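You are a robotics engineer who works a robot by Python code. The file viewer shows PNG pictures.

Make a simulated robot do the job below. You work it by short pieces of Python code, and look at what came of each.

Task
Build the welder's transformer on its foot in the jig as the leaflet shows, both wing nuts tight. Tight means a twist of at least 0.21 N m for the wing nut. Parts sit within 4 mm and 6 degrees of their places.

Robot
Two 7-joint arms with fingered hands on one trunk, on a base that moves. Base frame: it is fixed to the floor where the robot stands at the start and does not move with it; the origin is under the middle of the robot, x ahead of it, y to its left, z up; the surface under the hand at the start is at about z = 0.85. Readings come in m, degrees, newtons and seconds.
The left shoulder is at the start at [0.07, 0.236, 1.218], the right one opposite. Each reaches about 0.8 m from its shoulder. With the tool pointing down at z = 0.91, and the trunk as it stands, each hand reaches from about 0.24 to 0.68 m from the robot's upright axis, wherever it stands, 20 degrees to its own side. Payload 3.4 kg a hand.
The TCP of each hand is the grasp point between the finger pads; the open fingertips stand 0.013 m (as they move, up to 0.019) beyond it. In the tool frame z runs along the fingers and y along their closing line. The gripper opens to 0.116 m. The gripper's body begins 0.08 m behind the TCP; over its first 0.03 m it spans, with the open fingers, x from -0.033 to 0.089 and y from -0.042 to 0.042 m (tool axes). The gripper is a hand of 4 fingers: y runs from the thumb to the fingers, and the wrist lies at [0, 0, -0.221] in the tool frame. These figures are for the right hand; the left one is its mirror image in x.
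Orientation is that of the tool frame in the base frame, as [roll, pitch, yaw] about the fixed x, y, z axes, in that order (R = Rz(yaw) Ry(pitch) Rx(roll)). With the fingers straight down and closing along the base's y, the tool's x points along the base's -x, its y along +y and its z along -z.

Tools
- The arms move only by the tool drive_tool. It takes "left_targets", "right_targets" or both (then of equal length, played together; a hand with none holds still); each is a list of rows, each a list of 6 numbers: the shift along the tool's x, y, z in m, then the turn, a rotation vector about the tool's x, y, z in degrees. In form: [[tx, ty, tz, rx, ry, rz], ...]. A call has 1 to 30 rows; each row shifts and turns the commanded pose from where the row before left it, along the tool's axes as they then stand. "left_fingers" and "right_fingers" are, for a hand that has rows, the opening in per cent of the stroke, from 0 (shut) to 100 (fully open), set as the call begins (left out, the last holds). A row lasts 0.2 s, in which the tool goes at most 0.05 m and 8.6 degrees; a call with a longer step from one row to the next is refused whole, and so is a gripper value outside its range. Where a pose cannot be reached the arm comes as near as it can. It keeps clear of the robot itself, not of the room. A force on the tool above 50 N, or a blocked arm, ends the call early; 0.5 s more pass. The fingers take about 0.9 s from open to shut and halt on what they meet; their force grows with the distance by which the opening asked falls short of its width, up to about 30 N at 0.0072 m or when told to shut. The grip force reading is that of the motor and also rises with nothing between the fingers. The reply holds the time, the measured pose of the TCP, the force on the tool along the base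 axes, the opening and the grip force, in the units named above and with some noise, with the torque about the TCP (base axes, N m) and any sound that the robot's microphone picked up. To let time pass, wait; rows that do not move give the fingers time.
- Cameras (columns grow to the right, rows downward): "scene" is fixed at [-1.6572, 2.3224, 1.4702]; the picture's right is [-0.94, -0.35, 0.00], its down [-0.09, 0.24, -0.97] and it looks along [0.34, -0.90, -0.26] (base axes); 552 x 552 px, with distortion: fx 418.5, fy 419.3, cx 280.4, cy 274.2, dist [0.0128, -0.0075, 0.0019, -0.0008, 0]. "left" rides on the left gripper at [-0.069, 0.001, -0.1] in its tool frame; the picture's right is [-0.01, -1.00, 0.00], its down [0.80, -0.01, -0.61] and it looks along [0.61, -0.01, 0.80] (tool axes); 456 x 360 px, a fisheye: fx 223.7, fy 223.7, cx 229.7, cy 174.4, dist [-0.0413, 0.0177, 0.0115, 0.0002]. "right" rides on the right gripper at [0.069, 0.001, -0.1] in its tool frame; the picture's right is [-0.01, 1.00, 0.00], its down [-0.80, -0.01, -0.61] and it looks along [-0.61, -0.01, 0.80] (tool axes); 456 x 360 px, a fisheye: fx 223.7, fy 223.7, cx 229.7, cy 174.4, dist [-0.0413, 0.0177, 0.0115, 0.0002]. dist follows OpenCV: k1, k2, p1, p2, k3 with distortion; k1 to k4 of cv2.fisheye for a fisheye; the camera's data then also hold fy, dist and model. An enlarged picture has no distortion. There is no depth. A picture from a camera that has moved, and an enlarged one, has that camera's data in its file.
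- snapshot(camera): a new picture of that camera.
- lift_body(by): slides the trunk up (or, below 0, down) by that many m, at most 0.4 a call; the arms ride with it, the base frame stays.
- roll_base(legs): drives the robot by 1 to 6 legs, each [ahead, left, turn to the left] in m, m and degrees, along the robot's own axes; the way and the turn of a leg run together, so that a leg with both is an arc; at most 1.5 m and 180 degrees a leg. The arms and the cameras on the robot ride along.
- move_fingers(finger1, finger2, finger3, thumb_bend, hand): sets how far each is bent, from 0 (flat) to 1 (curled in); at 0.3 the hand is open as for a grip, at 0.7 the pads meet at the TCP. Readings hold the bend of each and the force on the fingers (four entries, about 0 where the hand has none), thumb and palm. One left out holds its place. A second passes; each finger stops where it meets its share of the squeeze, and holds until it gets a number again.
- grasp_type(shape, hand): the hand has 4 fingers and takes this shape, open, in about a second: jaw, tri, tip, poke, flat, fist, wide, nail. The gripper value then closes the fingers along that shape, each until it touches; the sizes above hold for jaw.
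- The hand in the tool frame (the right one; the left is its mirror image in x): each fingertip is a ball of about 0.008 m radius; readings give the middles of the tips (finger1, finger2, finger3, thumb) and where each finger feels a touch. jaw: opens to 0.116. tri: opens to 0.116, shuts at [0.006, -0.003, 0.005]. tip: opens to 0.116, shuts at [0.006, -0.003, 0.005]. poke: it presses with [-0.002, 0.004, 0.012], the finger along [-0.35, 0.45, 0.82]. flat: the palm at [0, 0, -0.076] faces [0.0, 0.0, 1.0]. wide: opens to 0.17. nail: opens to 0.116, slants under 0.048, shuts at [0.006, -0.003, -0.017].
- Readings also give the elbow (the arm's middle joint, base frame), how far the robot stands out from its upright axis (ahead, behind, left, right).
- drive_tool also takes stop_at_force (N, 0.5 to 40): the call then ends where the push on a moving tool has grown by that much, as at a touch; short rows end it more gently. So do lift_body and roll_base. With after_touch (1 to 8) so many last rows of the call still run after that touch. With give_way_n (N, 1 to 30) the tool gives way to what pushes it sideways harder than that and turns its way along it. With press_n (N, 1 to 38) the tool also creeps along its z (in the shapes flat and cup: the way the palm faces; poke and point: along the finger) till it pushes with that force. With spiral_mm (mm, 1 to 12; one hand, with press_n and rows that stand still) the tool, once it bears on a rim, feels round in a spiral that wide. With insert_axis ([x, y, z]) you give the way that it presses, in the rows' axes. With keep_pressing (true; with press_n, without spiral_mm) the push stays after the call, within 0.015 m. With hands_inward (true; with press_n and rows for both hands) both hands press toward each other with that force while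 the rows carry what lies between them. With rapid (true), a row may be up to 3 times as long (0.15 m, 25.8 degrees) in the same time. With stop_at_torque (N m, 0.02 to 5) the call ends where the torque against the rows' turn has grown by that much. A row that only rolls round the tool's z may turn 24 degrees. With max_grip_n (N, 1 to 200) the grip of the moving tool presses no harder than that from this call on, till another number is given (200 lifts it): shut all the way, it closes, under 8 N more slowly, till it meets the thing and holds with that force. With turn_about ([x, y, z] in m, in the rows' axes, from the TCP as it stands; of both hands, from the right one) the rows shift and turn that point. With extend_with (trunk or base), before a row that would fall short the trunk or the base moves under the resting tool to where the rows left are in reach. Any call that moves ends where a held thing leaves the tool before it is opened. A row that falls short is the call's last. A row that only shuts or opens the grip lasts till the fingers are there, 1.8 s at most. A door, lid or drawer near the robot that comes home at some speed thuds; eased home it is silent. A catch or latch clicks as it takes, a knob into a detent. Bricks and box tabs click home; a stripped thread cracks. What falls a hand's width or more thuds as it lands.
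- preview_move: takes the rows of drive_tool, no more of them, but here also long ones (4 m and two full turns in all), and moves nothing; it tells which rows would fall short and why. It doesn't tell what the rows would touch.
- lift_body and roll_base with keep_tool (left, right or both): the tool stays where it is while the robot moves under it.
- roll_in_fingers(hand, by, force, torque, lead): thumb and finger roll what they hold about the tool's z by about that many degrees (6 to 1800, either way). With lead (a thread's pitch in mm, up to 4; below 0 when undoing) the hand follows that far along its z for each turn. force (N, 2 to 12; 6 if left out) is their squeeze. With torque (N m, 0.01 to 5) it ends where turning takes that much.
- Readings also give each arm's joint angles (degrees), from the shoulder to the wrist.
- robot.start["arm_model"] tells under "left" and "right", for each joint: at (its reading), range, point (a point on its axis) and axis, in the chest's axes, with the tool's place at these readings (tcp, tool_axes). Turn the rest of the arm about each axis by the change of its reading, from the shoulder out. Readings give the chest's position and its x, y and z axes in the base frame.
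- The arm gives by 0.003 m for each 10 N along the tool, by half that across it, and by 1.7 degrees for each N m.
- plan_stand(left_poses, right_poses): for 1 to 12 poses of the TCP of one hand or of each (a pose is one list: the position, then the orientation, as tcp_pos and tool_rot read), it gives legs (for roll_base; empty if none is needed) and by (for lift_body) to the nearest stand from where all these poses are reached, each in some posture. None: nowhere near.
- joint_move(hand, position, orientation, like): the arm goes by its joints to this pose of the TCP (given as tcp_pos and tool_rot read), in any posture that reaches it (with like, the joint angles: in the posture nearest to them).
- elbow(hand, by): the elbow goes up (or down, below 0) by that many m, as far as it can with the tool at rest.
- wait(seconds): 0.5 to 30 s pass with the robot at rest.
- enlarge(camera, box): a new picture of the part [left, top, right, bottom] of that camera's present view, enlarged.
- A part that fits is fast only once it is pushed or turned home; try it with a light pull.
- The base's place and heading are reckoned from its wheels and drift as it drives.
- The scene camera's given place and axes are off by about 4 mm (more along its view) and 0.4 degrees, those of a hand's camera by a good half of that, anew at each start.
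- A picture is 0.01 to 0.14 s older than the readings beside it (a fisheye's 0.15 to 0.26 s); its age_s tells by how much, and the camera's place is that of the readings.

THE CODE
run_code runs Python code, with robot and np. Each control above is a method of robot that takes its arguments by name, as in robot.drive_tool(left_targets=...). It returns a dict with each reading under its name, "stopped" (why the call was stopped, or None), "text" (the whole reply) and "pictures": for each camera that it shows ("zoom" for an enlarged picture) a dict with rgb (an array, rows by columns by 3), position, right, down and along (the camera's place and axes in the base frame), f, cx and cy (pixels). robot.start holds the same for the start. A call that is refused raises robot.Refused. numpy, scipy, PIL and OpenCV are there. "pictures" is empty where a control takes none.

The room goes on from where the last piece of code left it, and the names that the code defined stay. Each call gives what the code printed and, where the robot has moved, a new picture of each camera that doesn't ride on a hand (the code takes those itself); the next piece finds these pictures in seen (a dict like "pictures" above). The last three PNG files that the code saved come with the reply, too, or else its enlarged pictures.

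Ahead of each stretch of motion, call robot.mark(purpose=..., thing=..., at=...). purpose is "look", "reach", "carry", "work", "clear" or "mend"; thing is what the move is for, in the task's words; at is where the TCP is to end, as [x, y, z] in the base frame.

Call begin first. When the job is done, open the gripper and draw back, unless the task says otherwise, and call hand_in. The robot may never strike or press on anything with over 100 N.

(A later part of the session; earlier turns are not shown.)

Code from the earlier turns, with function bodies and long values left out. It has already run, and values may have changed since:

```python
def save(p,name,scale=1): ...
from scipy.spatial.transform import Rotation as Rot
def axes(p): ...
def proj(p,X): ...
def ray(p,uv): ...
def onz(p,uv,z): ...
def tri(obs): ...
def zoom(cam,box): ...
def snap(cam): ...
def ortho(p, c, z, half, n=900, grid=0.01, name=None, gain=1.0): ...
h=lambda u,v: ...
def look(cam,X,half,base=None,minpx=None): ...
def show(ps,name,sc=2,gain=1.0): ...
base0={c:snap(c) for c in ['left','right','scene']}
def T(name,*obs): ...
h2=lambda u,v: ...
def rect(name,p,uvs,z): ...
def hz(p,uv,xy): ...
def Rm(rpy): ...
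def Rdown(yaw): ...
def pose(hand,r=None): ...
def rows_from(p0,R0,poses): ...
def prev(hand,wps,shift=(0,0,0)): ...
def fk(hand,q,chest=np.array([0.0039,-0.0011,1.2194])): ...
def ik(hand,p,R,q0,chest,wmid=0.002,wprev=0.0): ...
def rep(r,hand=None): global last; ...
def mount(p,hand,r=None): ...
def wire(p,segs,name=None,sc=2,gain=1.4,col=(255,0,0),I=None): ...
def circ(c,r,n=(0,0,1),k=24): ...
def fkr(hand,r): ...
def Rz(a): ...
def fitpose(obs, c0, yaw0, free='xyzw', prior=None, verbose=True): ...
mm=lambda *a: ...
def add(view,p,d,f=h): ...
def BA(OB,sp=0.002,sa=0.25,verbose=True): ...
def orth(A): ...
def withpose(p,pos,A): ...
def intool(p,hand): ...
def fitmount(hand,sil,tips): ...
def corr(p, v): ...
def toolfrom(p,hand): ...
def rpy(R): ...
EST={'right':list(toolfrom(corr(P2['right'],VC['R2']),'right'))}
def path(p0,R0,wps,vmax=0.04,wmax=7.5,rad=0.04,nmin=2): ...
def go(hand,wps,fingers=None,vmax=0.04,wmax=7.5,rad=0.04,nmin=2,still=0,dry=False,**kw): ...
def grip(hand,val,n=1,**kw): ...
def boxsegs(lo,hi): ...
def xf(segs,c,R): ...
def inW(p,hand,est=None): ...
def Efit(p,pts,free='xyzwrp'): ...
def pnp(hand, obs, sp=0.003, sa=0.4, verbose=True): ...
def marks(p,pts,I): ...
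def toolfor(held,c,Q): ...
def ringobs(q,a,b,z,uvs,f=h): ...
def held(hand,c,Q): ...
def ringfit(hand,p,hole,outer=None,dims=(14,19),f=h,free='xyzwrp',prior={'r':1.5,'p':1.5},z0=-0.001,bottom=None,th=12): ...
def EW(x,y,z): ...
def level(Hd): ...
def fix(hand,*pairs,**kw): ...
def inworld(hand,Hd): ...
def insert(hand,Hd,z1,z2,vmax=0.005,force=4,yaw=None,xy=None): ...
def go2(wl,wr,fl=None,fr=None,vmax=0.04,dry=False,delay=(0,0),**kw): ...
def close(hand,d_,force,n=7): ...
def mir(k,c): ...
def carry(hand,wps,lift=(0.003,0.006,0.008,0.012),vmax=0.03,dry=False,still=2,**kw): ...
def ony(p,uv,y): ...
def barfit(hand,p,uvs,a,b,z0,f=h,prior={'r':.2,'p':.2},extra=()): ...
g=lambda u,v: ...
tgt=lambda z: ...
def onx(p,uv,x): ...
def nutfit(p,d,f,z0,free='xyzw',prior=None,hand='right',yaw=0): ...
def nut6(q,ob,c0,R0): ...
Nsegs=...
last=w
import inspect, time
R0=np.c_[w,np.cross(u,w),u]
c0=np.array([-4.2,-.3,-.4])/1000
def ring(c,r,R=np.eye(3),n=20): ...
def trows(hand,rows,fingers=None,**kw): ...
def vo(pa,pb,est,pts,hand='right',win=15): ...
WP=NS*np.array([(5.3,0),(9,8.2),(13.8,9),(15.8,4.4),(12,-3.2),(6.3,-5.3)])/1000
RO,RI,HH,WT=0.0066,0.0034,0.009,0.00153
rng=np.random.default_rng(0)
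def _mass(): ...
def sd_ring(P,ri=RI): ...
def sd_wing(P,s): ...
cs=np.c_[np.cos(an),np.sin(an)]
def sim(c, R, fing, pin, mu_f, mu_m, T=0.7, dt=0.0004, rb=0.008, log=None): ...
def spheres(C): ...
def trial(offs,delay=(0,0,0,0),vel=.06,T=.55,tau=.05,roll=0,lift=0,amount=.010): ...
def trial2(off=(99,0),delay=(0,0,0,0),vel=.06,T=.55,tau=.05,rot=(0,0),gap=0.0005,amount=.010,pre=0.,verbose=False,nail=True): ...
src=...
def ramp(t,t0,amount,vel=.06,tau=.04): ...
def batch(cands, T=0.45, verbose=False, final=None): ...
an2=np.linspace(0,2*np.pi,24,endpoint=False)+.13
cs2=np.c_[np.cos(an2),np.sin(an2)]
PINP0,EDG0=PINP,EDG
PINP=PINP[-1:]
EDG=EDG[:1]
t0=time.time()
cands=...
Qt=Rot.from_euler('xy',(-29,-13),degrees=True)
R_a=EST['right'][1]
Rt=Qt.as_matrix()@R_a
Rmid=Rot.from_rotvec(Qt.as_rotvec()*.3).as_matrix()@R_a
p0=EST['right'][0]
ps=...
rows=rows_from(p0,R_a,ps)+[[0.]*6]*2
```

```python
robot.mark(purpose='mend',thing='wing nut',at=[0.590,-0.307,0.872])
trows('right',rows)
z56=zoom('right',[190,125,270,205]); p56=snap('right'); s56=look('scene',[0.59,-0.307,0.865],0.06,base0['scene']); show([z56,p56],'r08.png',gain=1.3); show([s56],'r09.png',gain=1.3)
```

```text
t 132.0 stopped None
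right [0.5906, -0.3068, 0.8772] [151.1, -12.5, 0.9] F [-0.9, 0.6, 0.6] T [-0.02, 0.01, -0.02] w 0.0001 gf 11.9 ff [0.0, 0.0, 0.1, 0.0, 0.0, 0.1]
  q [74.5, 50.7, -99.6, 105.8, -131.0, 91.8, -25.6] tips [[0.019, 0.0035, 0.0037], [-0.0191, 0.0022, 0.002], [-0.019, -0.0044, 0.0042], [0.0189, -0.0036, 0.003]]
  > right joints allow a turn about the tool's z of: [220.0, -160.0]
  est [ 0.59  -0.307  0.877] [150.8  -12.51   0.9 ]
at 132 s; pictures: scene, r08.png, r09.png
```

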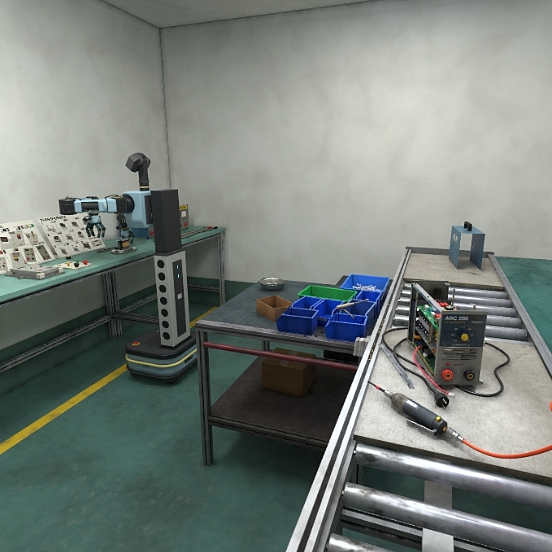

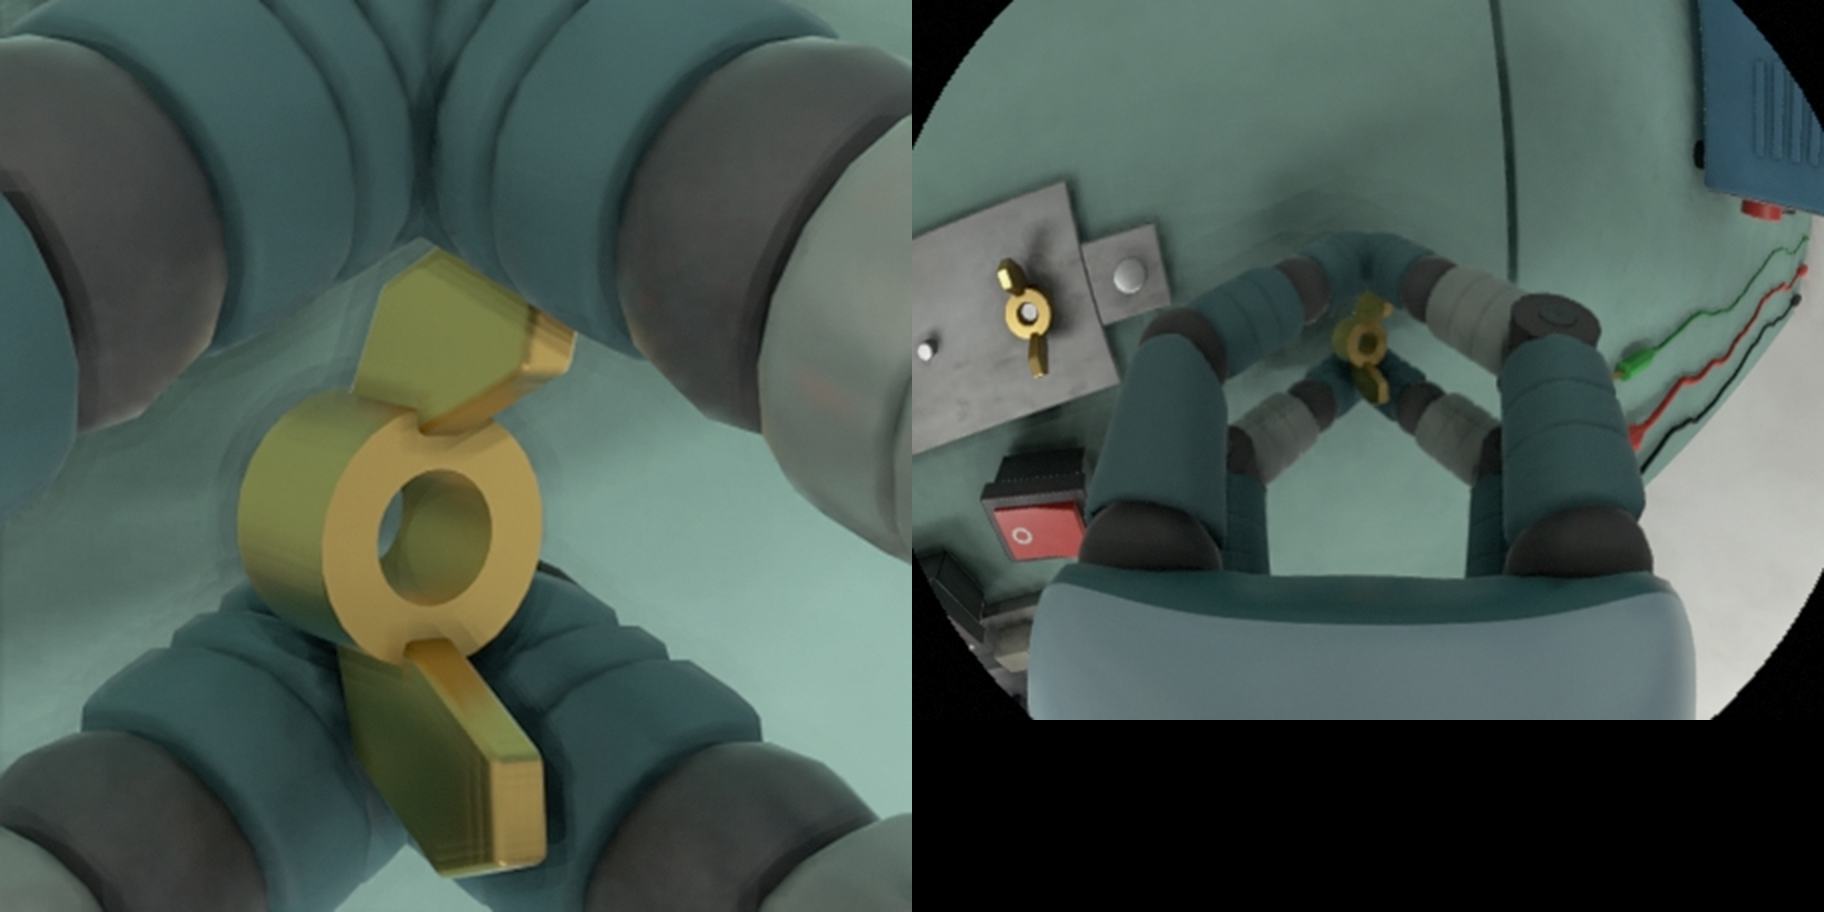

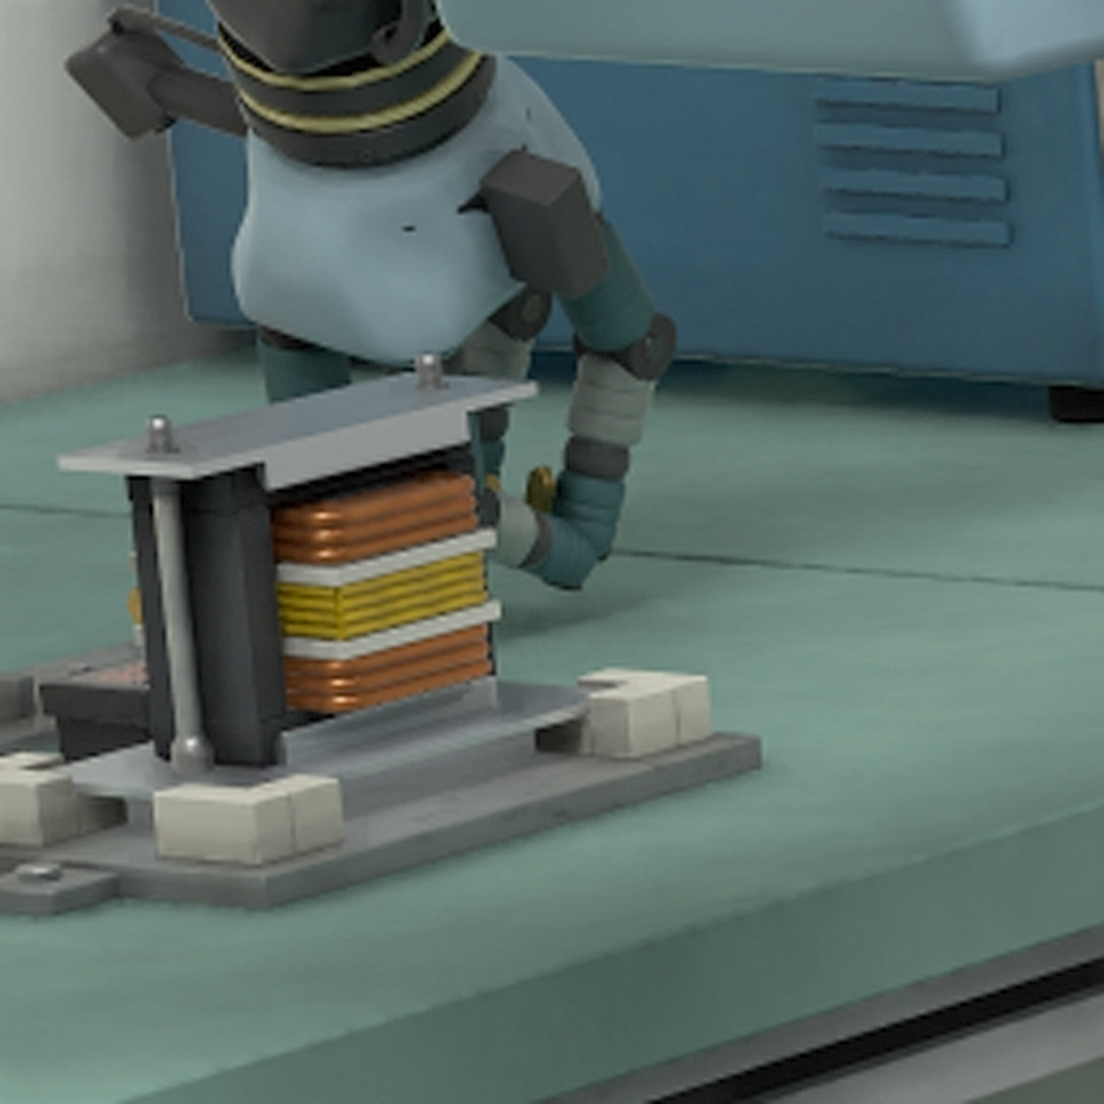

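```python
print([ (k,v) for k,v in last.items() if 'bend' in k.lower() or 'touch' in k.lower()]); print([k for k in last if k.startswith('right')])
fix('right',(p56,{'rk+-':(1064,183),'rk--':(1119,385),'nut1':(1029,312),'pin':(925,350)},h2),sa=0.2)
R=EST['right'][1]; dn=R.T@np.array([0,0,-1.])
rows=[list(dn*d) for d in (.003,.003,.002,.0012,.0012,.001,.001,.001,.001)]+[list(-dn*.002)]+[[0,0,0]]
trows('right',rows,stop_at_force=2.0,after_touch=2)
z57=zoom('right',[190,125,270,205]); s57=look('scene',[0.59,-0.307,0.865],0.04,base0['scene']); show([z57,s57],'r10.png',gain=1.3)
```

```text
[('left_bend', [0.5, 0.49, 0.49, 0.49]), ('right_bend', [0.72, 0.73, 0.72, 0.73])]
['right_tcp_pos', 'right_tool_rot', 'right_wrist_force', 'right_mean force', 'right_wrist_torque', 'right_grip_width', 'right_grip_force', 'right_shape', 'right_bend', 'right_finger forces', 'right_fingertips', 'right_joint angles', 'right_elbow', "right joints allow a turn about the tool's z of"]
pnp corr [ 1.75 -1.64  2.04  0.05 -0.17  0.39] res [0.37 1.51 0.98 0.37]
 tool [ 0.5917 -0.3086  0.879 ] [150.85 -12.68   1.28]
t 134.4 stopped None
right [0.5899, -0.3064, 0.8699] [151.1, -12.5, 0.9] F [-0.2, -0.7, 0.4] T [-0.03, -0.01, 0.03] w 0.0001 gf 11.6 ff [0.1, 0.0, 0.0, 0.1, 0.0, 0.0]
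  q [73.7, 50.3, -100.0, 105.2, -131.6, 91.1, -25.2] tips [[0.019, 0.0035, 0.0037], [-0.0192, 0.0033, 0.0017], [-0.019, -0.0044, 0.0042], [0.0189, -0.0036, 0.003]]
  > right joints allow a turn about the tool's z of: [220.0, -160.0]
  > a touch in row 6; it went on from row 10
  est [ 0.5917 -0.3086  0.8666] [150.85 -12.68   1.28]
at 134 s; pictures: scene
```

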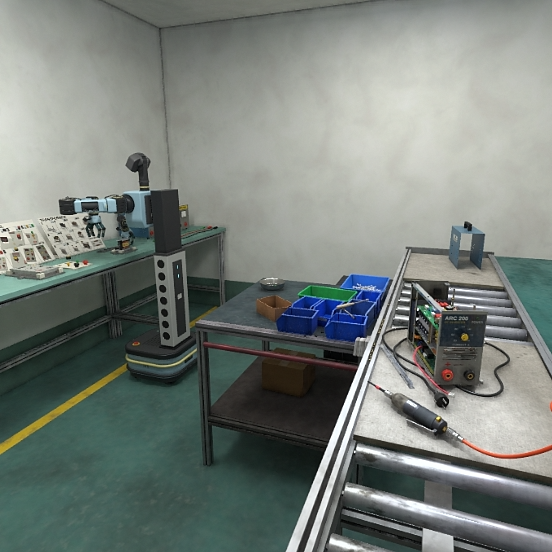

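View /workdir/runs/start0/r10.png

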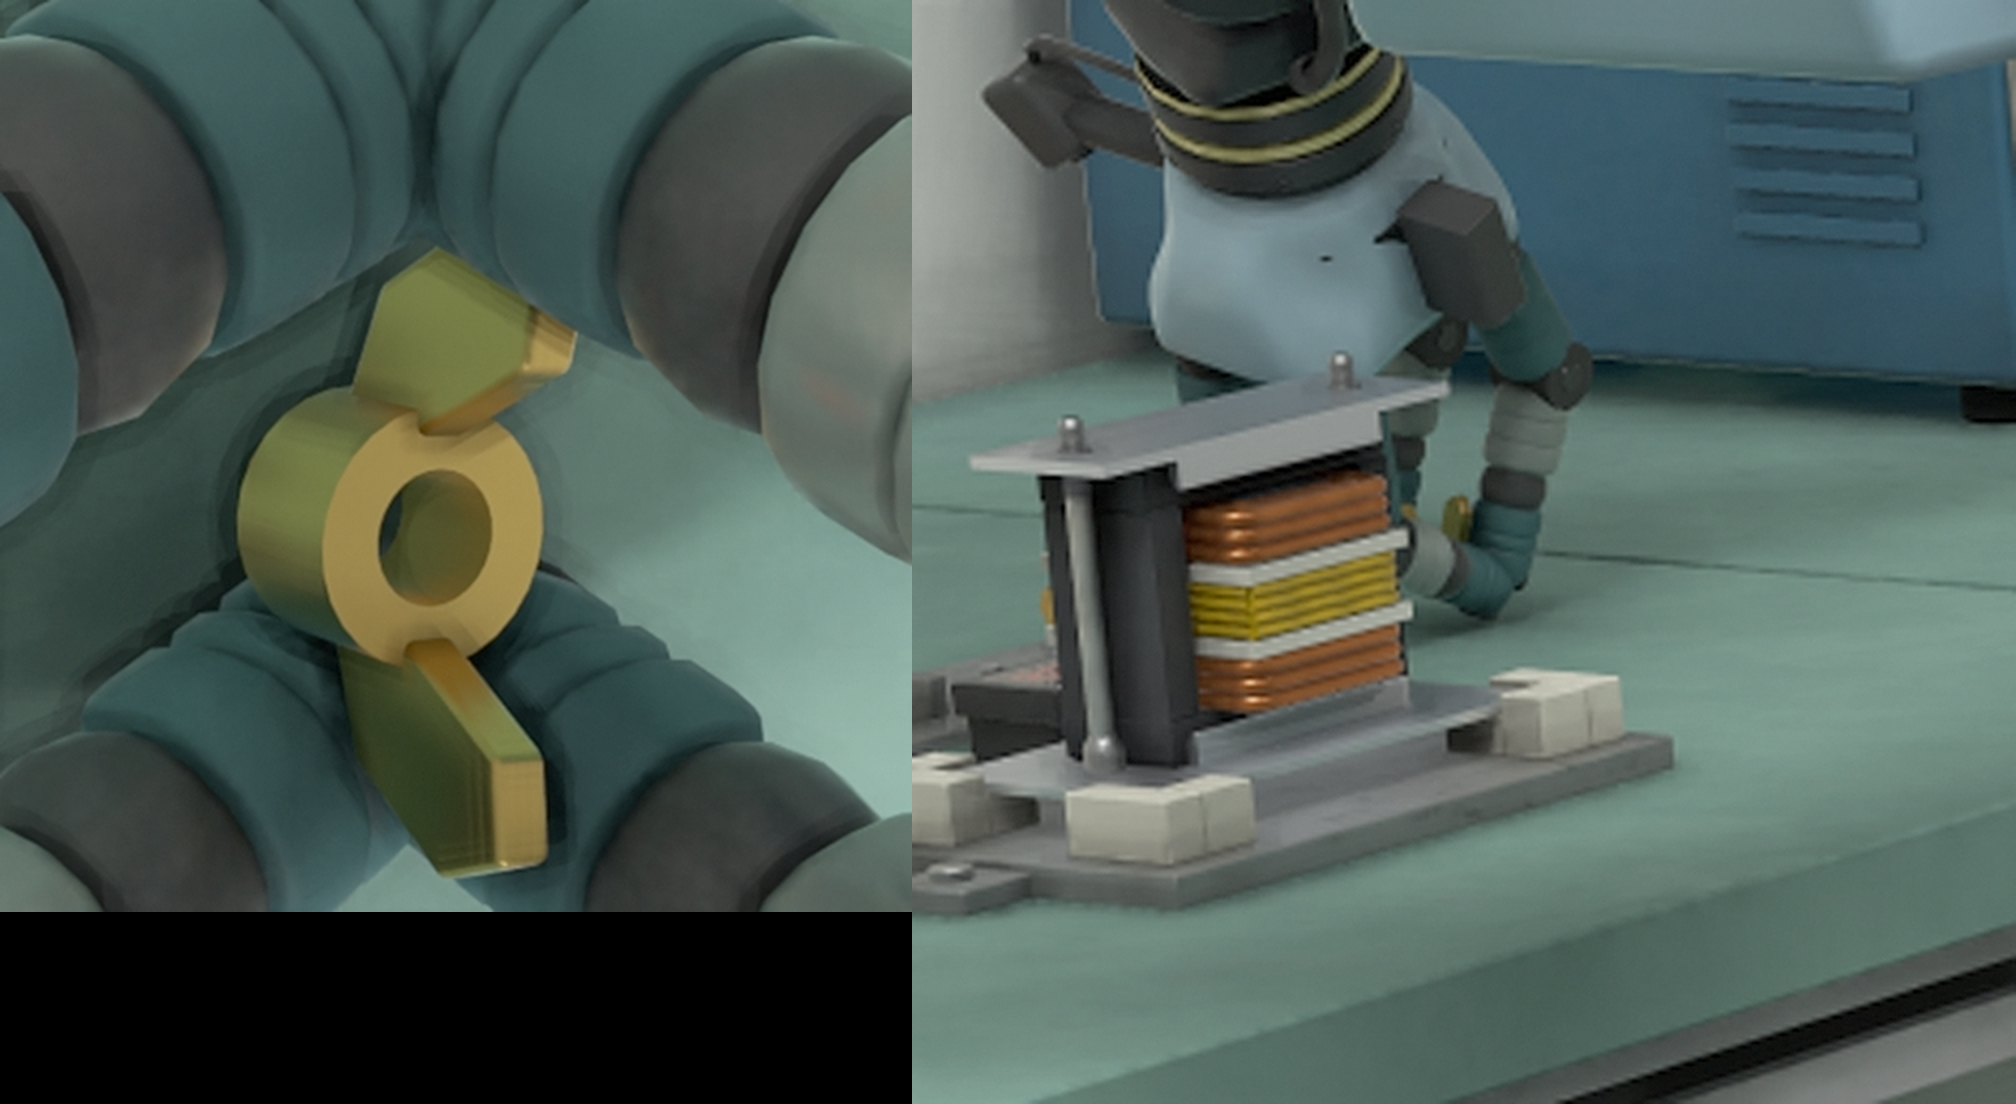

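```python
EST['right'][0][2]=0.870
robot.mark(purpose='mend',thing='wing nut',at=[0.590,-0.307,0.870])
rep(robot.move_fingers(finger3=0.685,hand='right'),'right'); print(last['right_bend'])
z58=zoom('right',[185,120,275,210]); s58=look('scene',[0.59,-0.307,0.865],0.04,base0['scene']); show([z58],'r11.png',gain=1.3); show([s58],'r12.png',1.5,gain=1.3)
```

```text
t 135.2 stopped None
right [0.5898, -0.3082, 0.8707] [151.0, -12.4, 1.0] F [0.4, -2.8, 4.3] T [-0.06, 0.12, 0.08] w 0.0001 gf 0.1 ff [0.0, 0.0, 0.1, 0.0, 0.0, 0.1]
  q [73.9, 50.4, -99.9, 105.2, -131.5, 91.3, -25.5] tips [[0.0187, 0.0048, 0.0029], [-0.019, -0.0028, -0.0001], [-0.0185, -0.0113, 0.0037], [0.0189, -0.0036, 0.003]]
[0.72, 0.76, 0.69, 0.71]
at 135 s; pictures: scene, r11.png, r12.png
```

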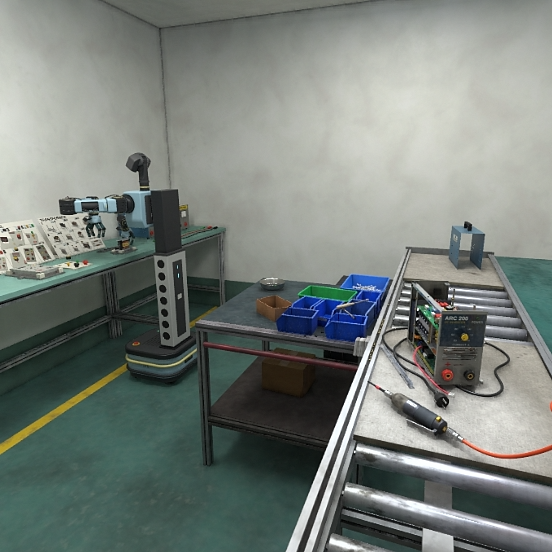

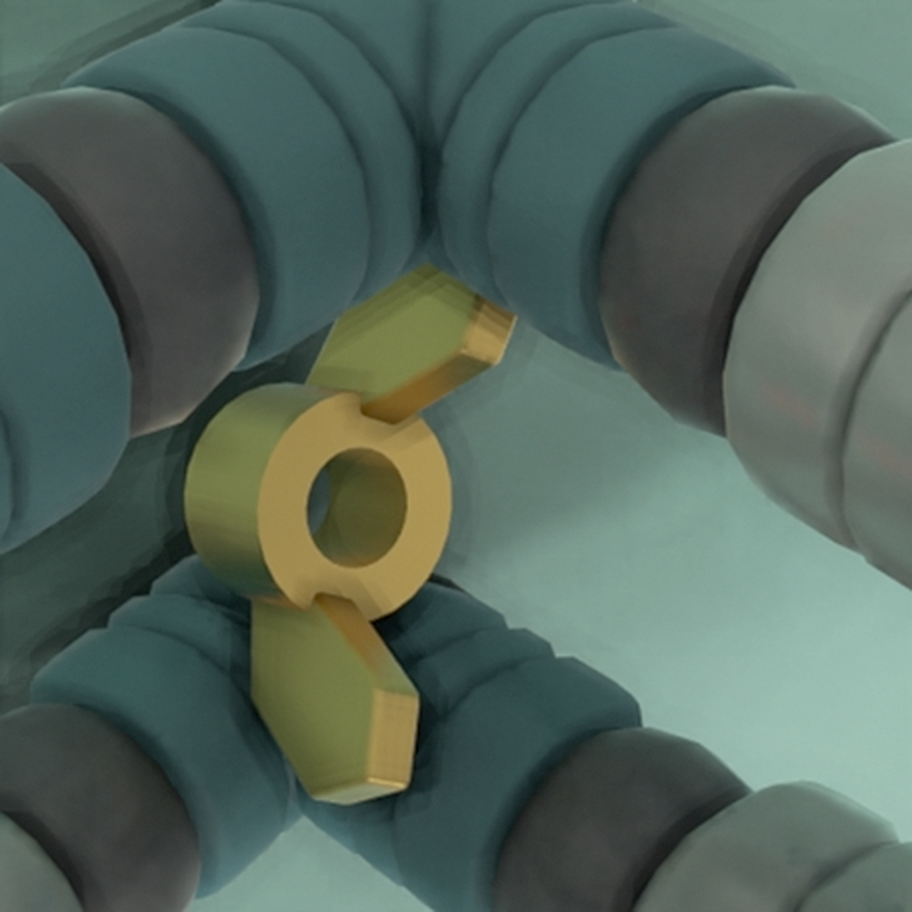

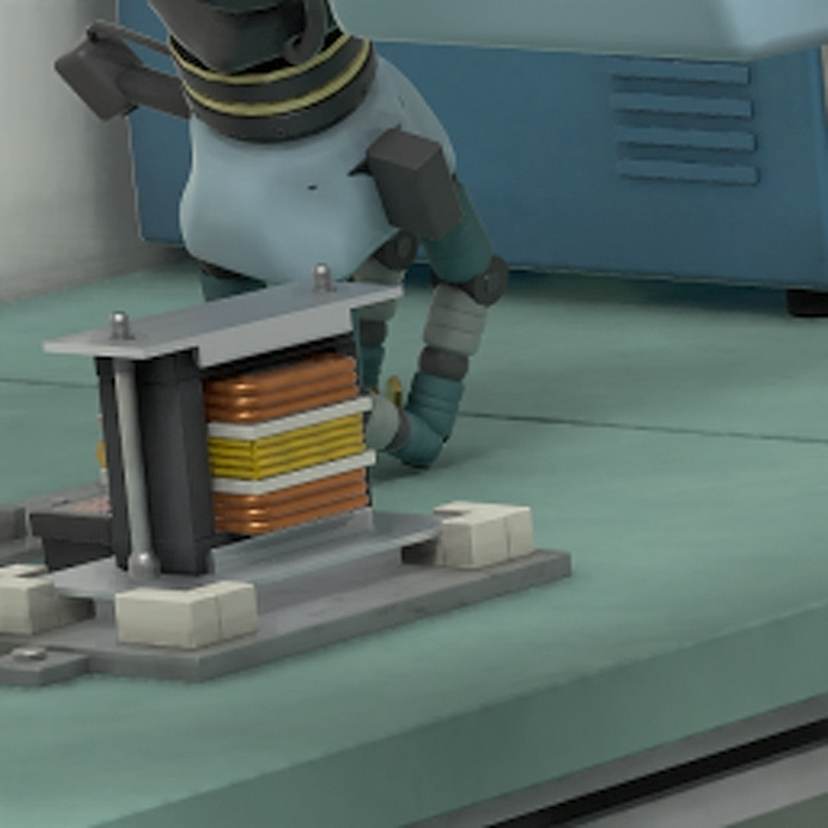

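```python
q58=intool(z58,'right')
ob=[((0,0,0),h(356,507)),((9,1.5,8.2),h(464,354)),((9,-1.5,8.2),h(498,366)),((-13.8,0,9.0),h(388,786)),((-9,0,8.2),h(400,692)),((-5.3,0,0),h(333,598)),((5.3,0,0),h(383,419)),((12,1.5,-3.2),h(334,320)),((-15.8,1.5,4.4),h(313,800)),((-12,1.5,-3.2),h(252,696))]
c,Rn=nut6(q58,ob,c0,R0); print(c*1000,Rn)
wire(q58,xf(Nsegs,c,Rn),'r13.png')
Rh=EST['right'][1]; print('world axis',Rh@Rn[:,2],'mouth rel TCP',Rh@(c-Rn[:,2]*HH)*1000)
TIP2=np.array(last['right_fingertips']); print((TIP2@Rh.T)*1000)
L=(TIP2-c)@Rn; print([np.round(1000*f[0],1).tolist() for f in (sd_ring(L,0.),sd_wing(L,1),sd_wing(L,-1))])
```

```text
res [0.17 0.32 0.22 0.22 0.14 0.17 0.45 1.84 0.18 0.4 ]
[-4.7462 -4.8493  1.8736] [[ 0.7642  0.528   0.3704]
 [ 0.2333 -0.7617  0.6045]
 [ 0.6013 -0.3756 -0.7053]]
world axis [ 0.1656 -0.1808  0.9695] mouth rel TCP [ -5.3162   4.8656 -13.6678]
[[ 18.4072  -5.1953   3.9145]
 [-18.3075   2.0863  -5.4159]
 [-16.3073   7.7054 -12.5828]
 [ 19.3567   2.1155  -0.118 ]]
[[20.2, 7.7, 4.9, 17.7], [8.7, 18.5, 18.1, 10.5], [29.7, 6.8, 6.3, 27.7]]
at 135 s; pictures: r13.png
```

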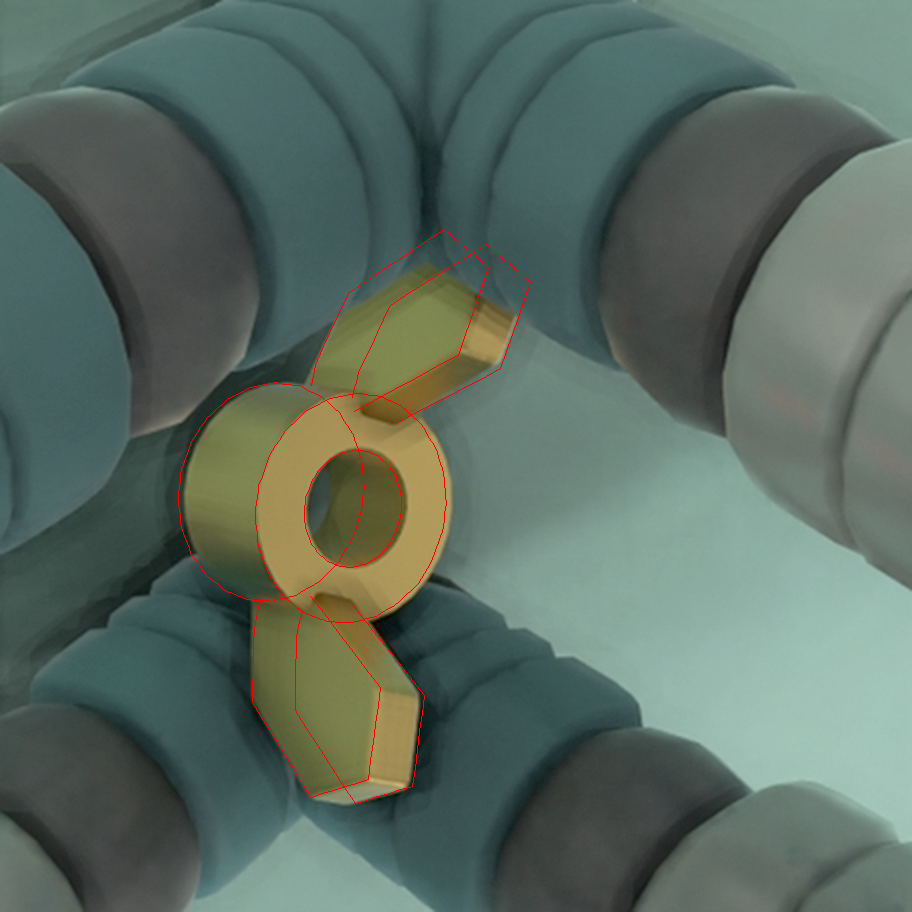

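```python
t0=time.time()
ZT=0.0215  # TCP over bench
def sph2(Ct,Rh_,o):  # Ct (N,4,3) tool-frame centres; Rh_ (N,3,3); o (N,3)
    sg=np.array([1,1,-1,-1.]); al=np.radians([38,45,35,38]); d=np.stack([0*sg,sg*np.sin(al),-np.cos(al)],-1)
    return np.concatenate([Ct+d*s for s in (0,.0035,.007)],1)@Rh_.transpose(0,2,1)+o[:,None]
N=240; rbv=rng.uniform(.0052,.0068,N)[:,None]
Ct=TIP2[None]+rng.normal(0,.0007,(N,4,3)); o=np.tile([0,0,ZT],(N,1))+rng.normal(0,.0007,(N,3))*[0,0,1]; RH=np.repeat(Rh[None],N,0)
cw0=Rh@c+o; cw=cw0+rng.normal(0,.0003,(N,3)); Rw=Rot.from_rotvec(rng.normal(0,.02,(N,3))).as_matrix()@(Rh@Rn)
F_=sph2(Ct,RH,o)
for it in range(300):
    L=(F_-cw[:,None])@Rw
    for d,n in (sd_ring(L,0.),sd_wing(L,1),sd_wing(L,-1)): cw-=.2*((np.maximum(rbv-d,0)[...,None]*n).sum(1)[:,None]@Rw.transpose(0,2,1))[:,0]
mf=rng.uniform(.8,2,N); mmu=rng.uniform(.3,1,N)
ca,Ra=sim(cw,Rw,lambda t:F_,np.tile([1.,0,0],(N,1)),mf,mmu,T=.3,rb=rbv)
ang=np.degrees(Rot.from_matrix(Ra@(Rh@Rn).T).magnitude()); dis=1000*np.linalg.norm(ca-cw0,axis=1)
ok=(ang<9)&(dis<2.5); print(ok.sum(),np.sort(ang).round(0)[::12],rbv[ok,0].round(4),mf[ok].round(1),time.time()-t0)
SC=[a[ok] for a in (Ct,o,ca,Ra,mf,mmu,rbv)]
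```

```text
4 [ 1. 12. 13. 14. 14. 15. 16. 16. 17. 17. 18. 18. 19. 19. 20. 21. 22. 27. 31. 35.] [0.0067 0.0065 0.0065 0.0067] [1.2 1.3 1.1 2. ] 16.339609146118164
at 135 s; pictures: none, as the robot has not moved
```

```python
t0=time.time()
exec(src.replace('for d,n in (sd_ring(L,0.),sd_wing(L,1),sd_wing(L,-1)):','for (d,n),ex_ in ((sd_ring(L,0.),HX[0]),(sd_wing(L,1),0),(sd_wing(L,-1),0)):').replace('D.append(rb-d)','D.append(rb-ex_-d)'))
rayw=Rh@((c-q58['position'])/np.linalg.norm(c-q58['position']))
N=400; rbv=rng.uniform(.0065,.008,N)[:,None]; HX=[rng.uniform(0,.002,N)[:,None]]
Ct=TIP2[None]+rng.normal(0,.0007,(N,4,3)); o=np.tile([0,0,0.021],(N,1))+rng.normal(0,.0007,(N,3))*[0,0,1]; RH=np.repeat(Rh[None],N,0)
cw0=Rh@c+o+rayw*rng.uniform(-.003,0,N)[:,None]; cw=cw0+rng.normal(0,.0002,(N,3)); Rw=Rot.from_rotvec(rng.normal(0,.02,(N,3))).as_matrix()@(Rh@Rn)
F_=sph2(Ct,RH,o)
for it in range(200):
    L=(F_-cw[:,None])@Rw
    for (d,n),e in ((sd_ring(L,0.),HX[0]),(sd_wing(L,1),0),(sd_wing(L,-1),0)): cw-=.2*((np.maximum(rbv-e-d,0)[...,None]*n).sum(1)[:,None]@Rw.transpose(0,2,1))[:,0]
mf=rng.uniform(.8,2,N); mmu=rng.uniform(.3,1,N)
ca,Ra=sim(cw,Rw,lambda t:F_,np.tile([1.,0,0],(N,1)),mf,mmu,T=.25,rb=rbv)
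ang=np.degrees(Rot.from_matrix(Ra@(Rh@Rn).T).magnitude()); dis=1000*np.linalg.norm(ca-cw0,axis=1)
idx=np.argsort(ang/4+dis)[:16]; print(ang[idx].round(0),dis[idx].round(1),rbv[idx,0].round(4),HX[0][idx,0].round(4),mf[idx].round(1),time.time()-t0)
SC=[a[idx] for a in (Ct,o,ca,Ra,mf,mmu,rbv,HX[0])]
def batch2(cands,T=1.0,final=.5):
    n=len(SC[0]); K=len(cands); Ct,o,ca,Ra,mf,mmu,rbv,hx=[np.concatenate([a]*K) for a in SC]; HX[0]=hx
    ex=lambda key,dflt:np.repeat(np.array([k.get(key,dflt) for k in cands],float),n,0)
    Q=Rot.from_euler('xy',ex('rot',(0,0)),degrees=True).as_matrix(); piv=Ct[:,2]@Rh.T+o
    o2=piv+np.einsum('nij,nj->ni',Q,o-piv); c2=piv+np.einsum('nij,nj->ni',Q,ca-piv); RH=Q@Rh; A=ex('a',0)/1000; sg=np.array([1,1,-1,-1.]); DL=ex('dl',(0,0,0,0))
    def fing(t):
        a=ramp(t,.02+DL,A)+(ramp(t,final,0*A+.015) if final else 0)
        Cc=Ct+np.stack([0*a,sg*a,0*a],-1); z3=np.einsum('nj,nj->n',RH[:,2],Cc[:,2]-Ct[:,2])
        return sph2(Cc,RH,o2+np.c_[0*z3,0*z3,np.maximum(-z3,0)])
    ce,Re=sim(c2,Q@Ra,fing,np.tile([1.,0,0],(K*n,1)),mf,mmu,T=T,rb=rbv)
    tilt=np.degrees(np.arccos(np.clip(Re[:,2,2],-1,1))).reshape(K,n); m=(ce-Re[:,:,2]*HH).reshape(K,n,3)
    for i,k in enumerate(cands): print(k,np.sort(tilt[i]).round(0).astype(int),'mouth',(1000*np.median(m[i],0)).round(1),'ax',np.median(Re[i*n:(i+1)*n,:,2],0).round(2))
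batch2([dict(rot=r,a=a) for r in [(0,0),(0,-10),(-6,-6)] for a in [(0,0,4,0),(0,4,0,0),(0,10,0,0),(15,15,15,15)]]); print(time.time()-t0)
```

```text
[1. 3. 2. 3. 3. 2. 2. 1. 3. 1. 2. 3. 1. 1. 2. 2.] [0.6 0.3 0.8 0.5 0.6 0.7 1.  1.1 0.8 1.3 1.1 0.8 1.4 1.3 1.1 1.3] [0.0078 0.0065 0.007  0.0074 0.0076 0.0073 0.0077 0.008  0.0071 0.0065 0.0079 0.0079 0.007  0.0075 0.0065 0.0077] [0.0013 0.0011 0.0016 0.0001 0.0014 0.0011 0.0019 0.0012 0.0012 0.0002 0.001  0.0019 0.0015 0.0014 0.0008 0.0016] [1.3 1.6 1.7 1.3 1.9 1.6 1.8 1.7 1.4 1.7 1.  1.6 1.8 1.  1.8 1.4] 20.299841165542603
{'rot': (0, 0), 'a': (0, 0, 4, 0)} [  0   0   0   0   0   0  91  91  91  91  91  91  91  91 118 118] mouth [ 1.3 15.5  6.5] ax [ 0.93 -0.08 -0.02]
{'rot': (0, 0), 'a': (0, 4, 0, 0)} [  0   0   0   0   0  12  12  17  91  91  91  91  91  91  91 118] mouth [-1.5 12.9  4.2] ax [ 0.49 -0.    0.47]
{'rot': (0, 0), 'a': (0, 10, 0, 0)} [  0   0   0   0   0  12  12  17  91  91  91  91  91  91  91 118] mouth [-1.5 12.9  4.2] ax [ 0.49 -0.    0.47]
{'rot': (0, 0), 'a': (15, 15, 15, 15)} [  0   0   0   0   0   0   0   0  91  91  91  91  91  91  91 118] mouth [-1.4 12.9  3.2] ax [ 0.43 -0.    0.49]
{'rot': (0, -10), 'a': (0, 0, 4, 0)} [  0   0   0   0   0  91  91  91  91  91 118 118 118 118 118 118] mouth [ 2.9 14.5  6.5] ax [ 0.88  0.   -0.02]
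{'rot': (0, -10), 'a': (0, 4, 0, 0)} [  0   0   0   0   0   0   0  91  91  91  91  91  91  91 118 118] mouth [-1.6 13.4  6.5] ax [ 0.83  0.   -0.02]
{'rot': (0, -10), 'a': (0, 10, 0, 0)} [  0   0   0   0   0   0   0  91  91  91  91  91  91  91 118 118] mouth [-1.6 13.4  6.5] ax [ 0.83  0.   -0.02]
{'rot': (0, -10), 'a': (15, 15, 15, 15)} [  0   0   0   0   0   0  91  91  91  91  91  91 118 118 118 118] mouth [ 0.5 14.6  6.5] ax [ 0.88  0.   -0.02]
{'rot': (-6, -6), 'a': (0, 0, 4, 0)} [  0   0   0  45  91  91  91  91  91  91  91  91  91  91 118 118] mouth [ 1.3 16.3  6.5] ax [ 0.98 -0.08 -0.02]
{'rot': (-6, -6), 'a': (0, 4, 0, 0)} [  0   0  45  91  91  91  91  91  91  91  91 118 118 118 118 118] mouth [ 1.7 15.6  6.5] ax [ 0.93 -0.07 -0.02]
{'rot': (-6, -6), 'a': (0, 10, 0, 0)} [  0   0  45  91  91  91  91  91  91  91  91 118 118 118 118 118] mouth [ 1.7 15.6  6.5] ax [ 0.93 -0.07 -0.02]
{'rot': (-6, -6), 'a': (15, 15, 15, 15)} [  0   0  45  91  91  91  91  91  91  91  91 118 118 118 118 118] mouth [ 1.7 15.6  6.5] ax [ 0.93 -0.06 -0.02]
60.21268939971924
at 135 s; pictures: none, as the robot has not moved
```

```python
def batch3(cands,T=1.25,t1=.4,final=.8,end=None):
    n=len(SC[0]); K=len(cands); Ct,o,ca,Ra,mf,mmu,rbv,hx=[np.concatenate([a]*K) for a in SC]; HX[0]=hx
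    ex=lambda key,dflt:np.repeat(np.array([k.get(key,dflt) for k in cands],float),n,0)
    rv=Rot.from_euler('xy',ex('rot',(0,0)),degrees=True).as_rotvec(); piv=Ct[:,2]@Rh.T+o; A=ex('a',0)/1000; sg=np.array([1,1,-1,-1.]); PU=ex('push',(0,0,0))/1000
    def fing(t):
        s=min(t/(t1-.03),1); s=s*s*(3-2*s); Q=Rot.from_rotvec(rv*s).as_matrix(); RH=Q@Rh; o2=piv+np.einsum('nij,nj->ni',Q,o-piv)+PU*np.clip((t-t1)/.3,0,1)
        a=ramp(t,t1,A)+(ramp(t,final,0*A+.015) if final else 0)
        Cc=Ct+np.stack([0*a,sg*a,0*a],-1); z3=np.einsum('nj,nj->n',RH[:,2],Cc[:,2]-Ct[:,2])
        return sph2(Cc,RH,o2+np.c_[0*z3,0*z3,np.maximum(-z3,0)])
    log=[]; ce,Re=sim(ca,Ra,fing,np.tile([1.,0,0],(K*n,1)),mf,mmu,T=T,rb=rbv,log=log)
    tilt=np.degrees(np.arccos(np.clip(Re[:,2,2],-1,1))).reshape(K,n); _,cb,Rb=log[int(t1/.02)-1]; tb=np.degrees(np.arccos(Rb[:,2,2])); low=(cb-Rb[:,:,2]*HH)[:,2]-RO*np.sin(np.radians(tb))
    for i,k in enumerate(cands): print(k,np.sort(tilt[i]).round(0).astype(int),'before: tilt %.0f rim %.1f'%(np.median(tb[i*n:(i+1)*n]),1000*np.median(low[i*n:(i+1)*n])))
t0=time.time()
batch3([dict(rot=r,a=a) for r in [(0,10),(0,18),(-8,14),(-8,22),(8,14)] for a in [(0,0,4,0),(0,6,0,0),(15,15,15,15)]]); print(time.time()-t0)
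```

```text
{'rot': (0, 10), 'a': (0, 0, 4, 0)} [  0  91  91  91  91  91  91 118 118 118 118 118 118 118 118 118] before: tilt 35 rim 3.4
{'rot': (0, 10), 'a': (0, 6, 0, 0)} [  0  91  91  91  91  91  91 118 118 118 118 118 118 118 118 118] before: tilt 35 rim 3.4
{'rot': (0, 10), 'a': (15, 15, 15, 15)} [  0  91  91  91  91  91 118 118 118 118 118 118 118 118 118 118] before: tilt 35 rim 3.4
{'rot': (0, 18), 'a': (0, 0, 4, 0)} [  0  91  91  91  91  91  91  91  91  91  91  91 103 118 118 118] before: tilt 96 rim 2.8
{'rot': (0, 18), 'a': (0, 6, 0, 0)} [  0  91  91  91  91  91  91  91  91  91  91  91  91 118 118 118] before: tilt 96 rim 2.8
{'rot': (0, 18), 'a': (15, 15, 15, 15)} [  0  91  91  91  91  91  91  91  91  91  91 102 118 118 118 118] before: tilt 96 rim 2.8
{'rot': (-8, 14), 'a': (0, 0, 4, 0)} [  0  83  91  91  91  91  91  91  91  91 118 118 118 118 118 118] before: tilt 42 rim 3.1
{'rot': (-8, 14), 'a': (0, 6, 0, 0)} [  0  91  91  91  91  91  91  91  91  91  91 118 118 118 118 118] before: tilt 42 rim 3.1
{'rot': (-8, 14), 'a': (15, 15, 15, 15)} [  0  91  91  91  91  91  91  91  91  91 118 118 118 118 118 118] before: tilt 42 rim 3.1
{'rot': (-8, 22), 'a': (0, 0, 4, 0)} [  0  91  91  91  91  91  91  91  91  91  91  91  91 106 118 118] before: tilt 85 rim 1.9
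{'rot': (-8, 22), 'a': (0, 6, 0, 0)} [  0  91  91  91  91  91  91  91  91  91  91  91  91 118 118 118] before: tilt 85 rim 1.9
{'rot': (-8, 22), 'a': (15, 15, 15, 15)} [  0  91  91  91  91  91  91  91  91  91  91  91  99 118 118 118] before: tilt 85 rim 1.9
{'rot': (8, 14), 'a': (0, 0, 4, 0)} [  0  91  91  91  91  91  91  91  91  91  91  91  91  91  94 118] before: tilt 96 rim 2.5
{'rot': (8, 14), 'a': (0, 6, 0, 0)} [  0  91  91  91  91  91  91  91  91  91  91  91  91  91  91 118] before: tilt 96 rim 2.5
{'rot': (8, 14), 'a': (15, 15, 15, 15)} [  0  91  91  91  91  91  91  91  91  91  91  91  91 118 118 118] before: tilt 96 rim 2.5
58.55744218826294
at 135 s; pictures: none, as the robot has not moved
```

```python
import shutil, multiprocessing as mp
print(shutil.which('gcc'),shutil.which('cc'),mp.cpu_count())
t0=time.time()
batch3([dict(rot=r,a=a) for r in [(0,-22),(0,-35),(10,-10),(10,-25),(20,-20),(20,-35),(8,0)] for a in [(0,0,4,0),(0,6,0,0)]],T=1.2); print(time.time()-t0)
```

```text
None None 2
{'rot': (0, -22), 'a': (0, 0, 4, 0)} [ 0 45 91 91 91 91 91 91 91 91 91 91 91 91 91 91] before: tilt 20 rim 11.8
{'rot': (0, -22), 'a': (0, 6, 0, 0)} [  1  45  91  91  91  91  91  91  91  91  91 104 118 118 118 118] before: tilt 20 rim 11.8
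{'rot': (0, -35), 'a': (0, 0, 4, 0)} [  0  45  91  91  91  91  91  91  91  91  91  91  91  91 118 118] before: tilt 38 rim 13.4
{'rot': (0, -35), 'a': (0, 6, 0, 0)} [  2  45  91  91  91  91  91  91  91  91  91  96 116 118 118 118] before: tilt 38 rim 13.4
{'rot': (10, -10), 'a': (0, 0, 4, 0)} [  0   0   0   0  45  91  91  91  91  91  91  91  91  91  91 118] before: tilt 14 rim 9.1
{'rot': (10, -10), 'a': (0, 6, 0, 0)} [  0   0   0   0   0   0   2   2   6  10  45  91  91 118 118 118] before: tilt 14 rim 9.1
{'rot': (10, -25), 'a': (0, 0, 4, 0)} [  0   0   3  91  91  91  91  91  91  91  91  91  91  91 118 118] before: tilt 26 rim 11.8
{'rot': (10, -25), 'a': (0, 6, 0, 0)} [  0   0   0  90  91  91  91  91  91  91  91 118 118 118 118 118] before: tilt 26 rim 11.8
{'rot': (20, -20), 'a': (0, 0, 4, 0)} [  0   0   0   0   0   0   0   0  45  91  91  91 118 118 118 118] before: tilt 7 rim 10.9
{'rot': (20, -20), 'a': (0, 6, 0, 0)} [  0   0   0   0   0   0   0   0   1  45  91  97 118 118 118 118] before: tilt 7 rim 10.9
{'rot': (20, -35), 'a': (0, 0, 4, 0)} [  0   0  45  91  91  91  91  91  91  91  91  91  91  91 118 118] before: tilt 36 rim 12.4
{'rot': (20, -35), 'a': (0, 6, 0, 0)} [  0   0   2  45  49  50  91  91  91  91  91 118 118 118 118 118] before: tilt 36 rim 12.4
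{'rot': (8, 0), 'a': (0, 0, 4, 0)} [ 0  0  0  0  0  0 45 91 91 91 91 91 91 91 91 91] before: tilt 20 rim 6.2
{'rot': (8, 0), 'a': (0, 6, 0, 0)} [  0   0   0   0   0   1  45  60  90  91  91  91  94  94  98 118] before: tilt 20 rim 6.2
53.287691593170166
at 135 s; pictures: none, as the robot has not moved
```

```python
def batch4(cands,T=.9,t1=.05,final=.45,usepin=False):
    global PINP,EDG
    PINP,EDG=(PINP0,EDG0) if usepin else (PINP0[-1:],EDG0[:1])
    n=len(SC[0]); K=len(cands); Ct,o,ca,Ra,mf,mmu,rbv,hx=[np.concatenate([a]*K) for a in SC]; HX[0]=hx
    ex=lambda key,dflt:np.repeat(np.array([k.get(key,dflt) for k in cands],float),n,0)
    Q=Rot.from_euler('xy',ex('rot',(0,0)),degrees=True).as_matrix(); piv=Ct[:,2]@Rh.T+o; st=ex('step',0)[:,None]/1000*[0,0,-1]
    o2=piv+np.einsum('nij,nj->ni',Q,o-piv)+st; c2=piv+np.einsum('nij,nj->ni',Q,ca-piv)+st; RH=Q@Rh; R2=Q@Ra; A=ex('a',0)/1000; sg=np.array([1,1,-1,-1.]); PU=ex('push',(0,0,0))/1000
    m=c2-R2[:,:,2]*HH; pin=np.c_[m[:,:2]+ex('pin',(999,0))/1000,0*m[:,0]]; pin[:,2]=np.minimum(0,m[:,2]-.0075)*0
    def fing(t):
        a=ramp(t,t1,A)+(ramp(t,final,0*A+.015) if final else 0); s=np.clip((t-t1)/.25,0,1)
        Cc=Ct+np.stack([0*a,sg*a,0*a],-1); z3=np.einsum('nj,nj->n',RH[:,2],Cc[:,2]-Ct[:,2])
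        return sph2(Cc,RH,o2+np.c_[0*z3,0*z3,np.maximum(-z3,0)]+PU*s*s*(3-2*s))
    ce,Re=sim(c2,R2,fing,pin,mf,mmu,T=T,rb=rbv)
    tilt=np.degrees(np.arccos(np.clip(Re[:,2,2],-1,1))).reshape(K,n)
    for i,k in enumerate(cands): print(k,np.sort(tilt[i]).round(0).astype(int),'mouth h %.1f'%(1000*np.median(m[i*n:(i+1)*n,2])))
t0=time.time()
batch4([dict(step=s,a=a) for s in (2,4,6) for a in [(0,0,4,0),(0,6,0,0),(15,15,15,15)]]+[dict(push=pu,a=a) for pu in [(-8,0,0),(-16,0,0),(-8,-6,0)] for a in [(0,6,0,0),(15,15,15,15)]]); print(time.time()-t0)
batch4([dict(pin=pn,a=a) for pn in [(0,0),(1.5,0),(0,1.5),(1.5,1.5)] for a in [(0,6,0,0),(15,15,15,15)]],usepin=True); print(time.time()-t0)
```

```text
{'step': 2, 'a': (0, 0, 4, 0)} [  0   0   0   0   0   0   0   0  91  91  91  91  91  91 118 118] mouth h 7.2
{'step': 2, 'a': (0, 6, 0, 0)} [  0   0   0   0   0   3   7  15  22  64  73  91  91  91  91 118] mouth h 7.2
{'step': 2, 'a': (15, 15, 15, 15)} [  0   0   0   0   0   0   0   0   0  91  91  91  91  91  91 118] mouth h 7.2
{'step': 4, 'a': (0, 0, 4, 0)} [  0   0   0   0   0   0   0   0   0   0   0   0   0  91  91 118] mouth h 5.2
{'step': 4, 'a': (0, 6, 0, 0)} [ 0  0  0  0  0  0  0  0  0  0  0  0  0  0 91 91] mouth h 5.2
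{'step': 4, 'a': (15, 15, 15, 15)} [ 0  0  0  0  0  0  0  0  0  0  0  0  0  0 91 91] mouth h 5.2
{'step': 6, 'a': (0, 0, 4, 0)} [0 0 0 0 0 0 0 0 0 0 0 0 0 0 0 0] mouth h 3.2
{'step': 6, 'a': (0, 6, 0, 0)} [0 0 0 0 0 0 0 0 0 0 0 0 0 0 0 1] mouth h 3.2
{'step': 6, 'a': (15, 15, 15, 15)} [0 0 0 0 0 0 0 0 0 0 0 0 0 0 0 0] mouth h 3.2
{'push': (-8, 0, 0), 'a': (0, 6, 0, 0)} [  0   0   0   0   0   0  12  17  91  91  91  91  91  91  91 118] mouth h 9.2
{'push': (-8, 0, 0), 'a': (15, 15, 15, 15)} [  0   0   0   0   0   0   0   0   0   0   0  91  91  91  91 118] mouth h 9.2
{'push': (-16, 0, 0), 'a': (0, 6, 0, 0)} [  0   0   0   0   0   0  16  17  91  91  91  91  91  91  91 118] mouth h 9.2
{'push': (-16, 0, 0), 'a': (15, 15, 15, 15)} [ 0  0  0  0  0  0  0  0  0  0  0  0  0  0  0 91] mouth h 9.2
{'push': (-8, -6, 0), 'a': (0, 6, 0, 0)} [  0   0   0   0   0   0  15  17  91  91  91  91  91  91  91 118] mouth h 9.2
{'push': (-8, -6, 0), 'a': (15, 15, 15, 15)} [  0   0   0   0   0   0   0   0   0   0  63  91  91  91  91 118] mouth h 9.2
45.99968457221985
{'pin': (0, 0), 'a': (0, 6, 0, 0)} [  0   4   5  11  16  23  38  39  44  91  91  91  91  91  91 118] mouth h 9.2
{'pin': (0, 0), 'a': (15, 15, 15, 15)} [  0   0   0   0   0   0  38  39  45  91  91  91  91  91  91 118] mouth h 9.2
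{'pin': (1.5, 0), 'a': (0, 6, 0, 0)} [  0   8  64  66  66  91  91  91  91  91  91  91  91  91 118 118] mouth h 9.2
{'pin': (1.5, 0), 'a': (15, 15, 15, 15)} [  0   0  64  91  91  91  91  91  91  91  91  91  91  91  91 118] mouth h 9.2
{'pin': (0, 1.5), 'a': (0, 6, 0, 0)} [  7  16  32  34  35  36  36  36  37  45  73  90  91  91  91 118] mouth h 9.2
{'pin': (0, 1.5), 'a': (15, 15, 15, 15)} [  0   0  30  35  36  36  36  36  37  45  91  91  91  91  91 118] mouth h 9.2
{'pin': (1.5, 1.5), 'a': (0, 6, 0, 0)} [13 37 45 60 61 63 91 91 91 91 91 91 91 91 91 91] mouth h 9.2
{'pin': (1.5, 1.5), 'a': (15, 15, 15, 15)} [  0  37  40  51  91  91  91  91  91  91  91  91  91  91  91 118] mouth h 9.2
79.35113406181335
at 135 s; pictures: none, as the robot has not moved
```

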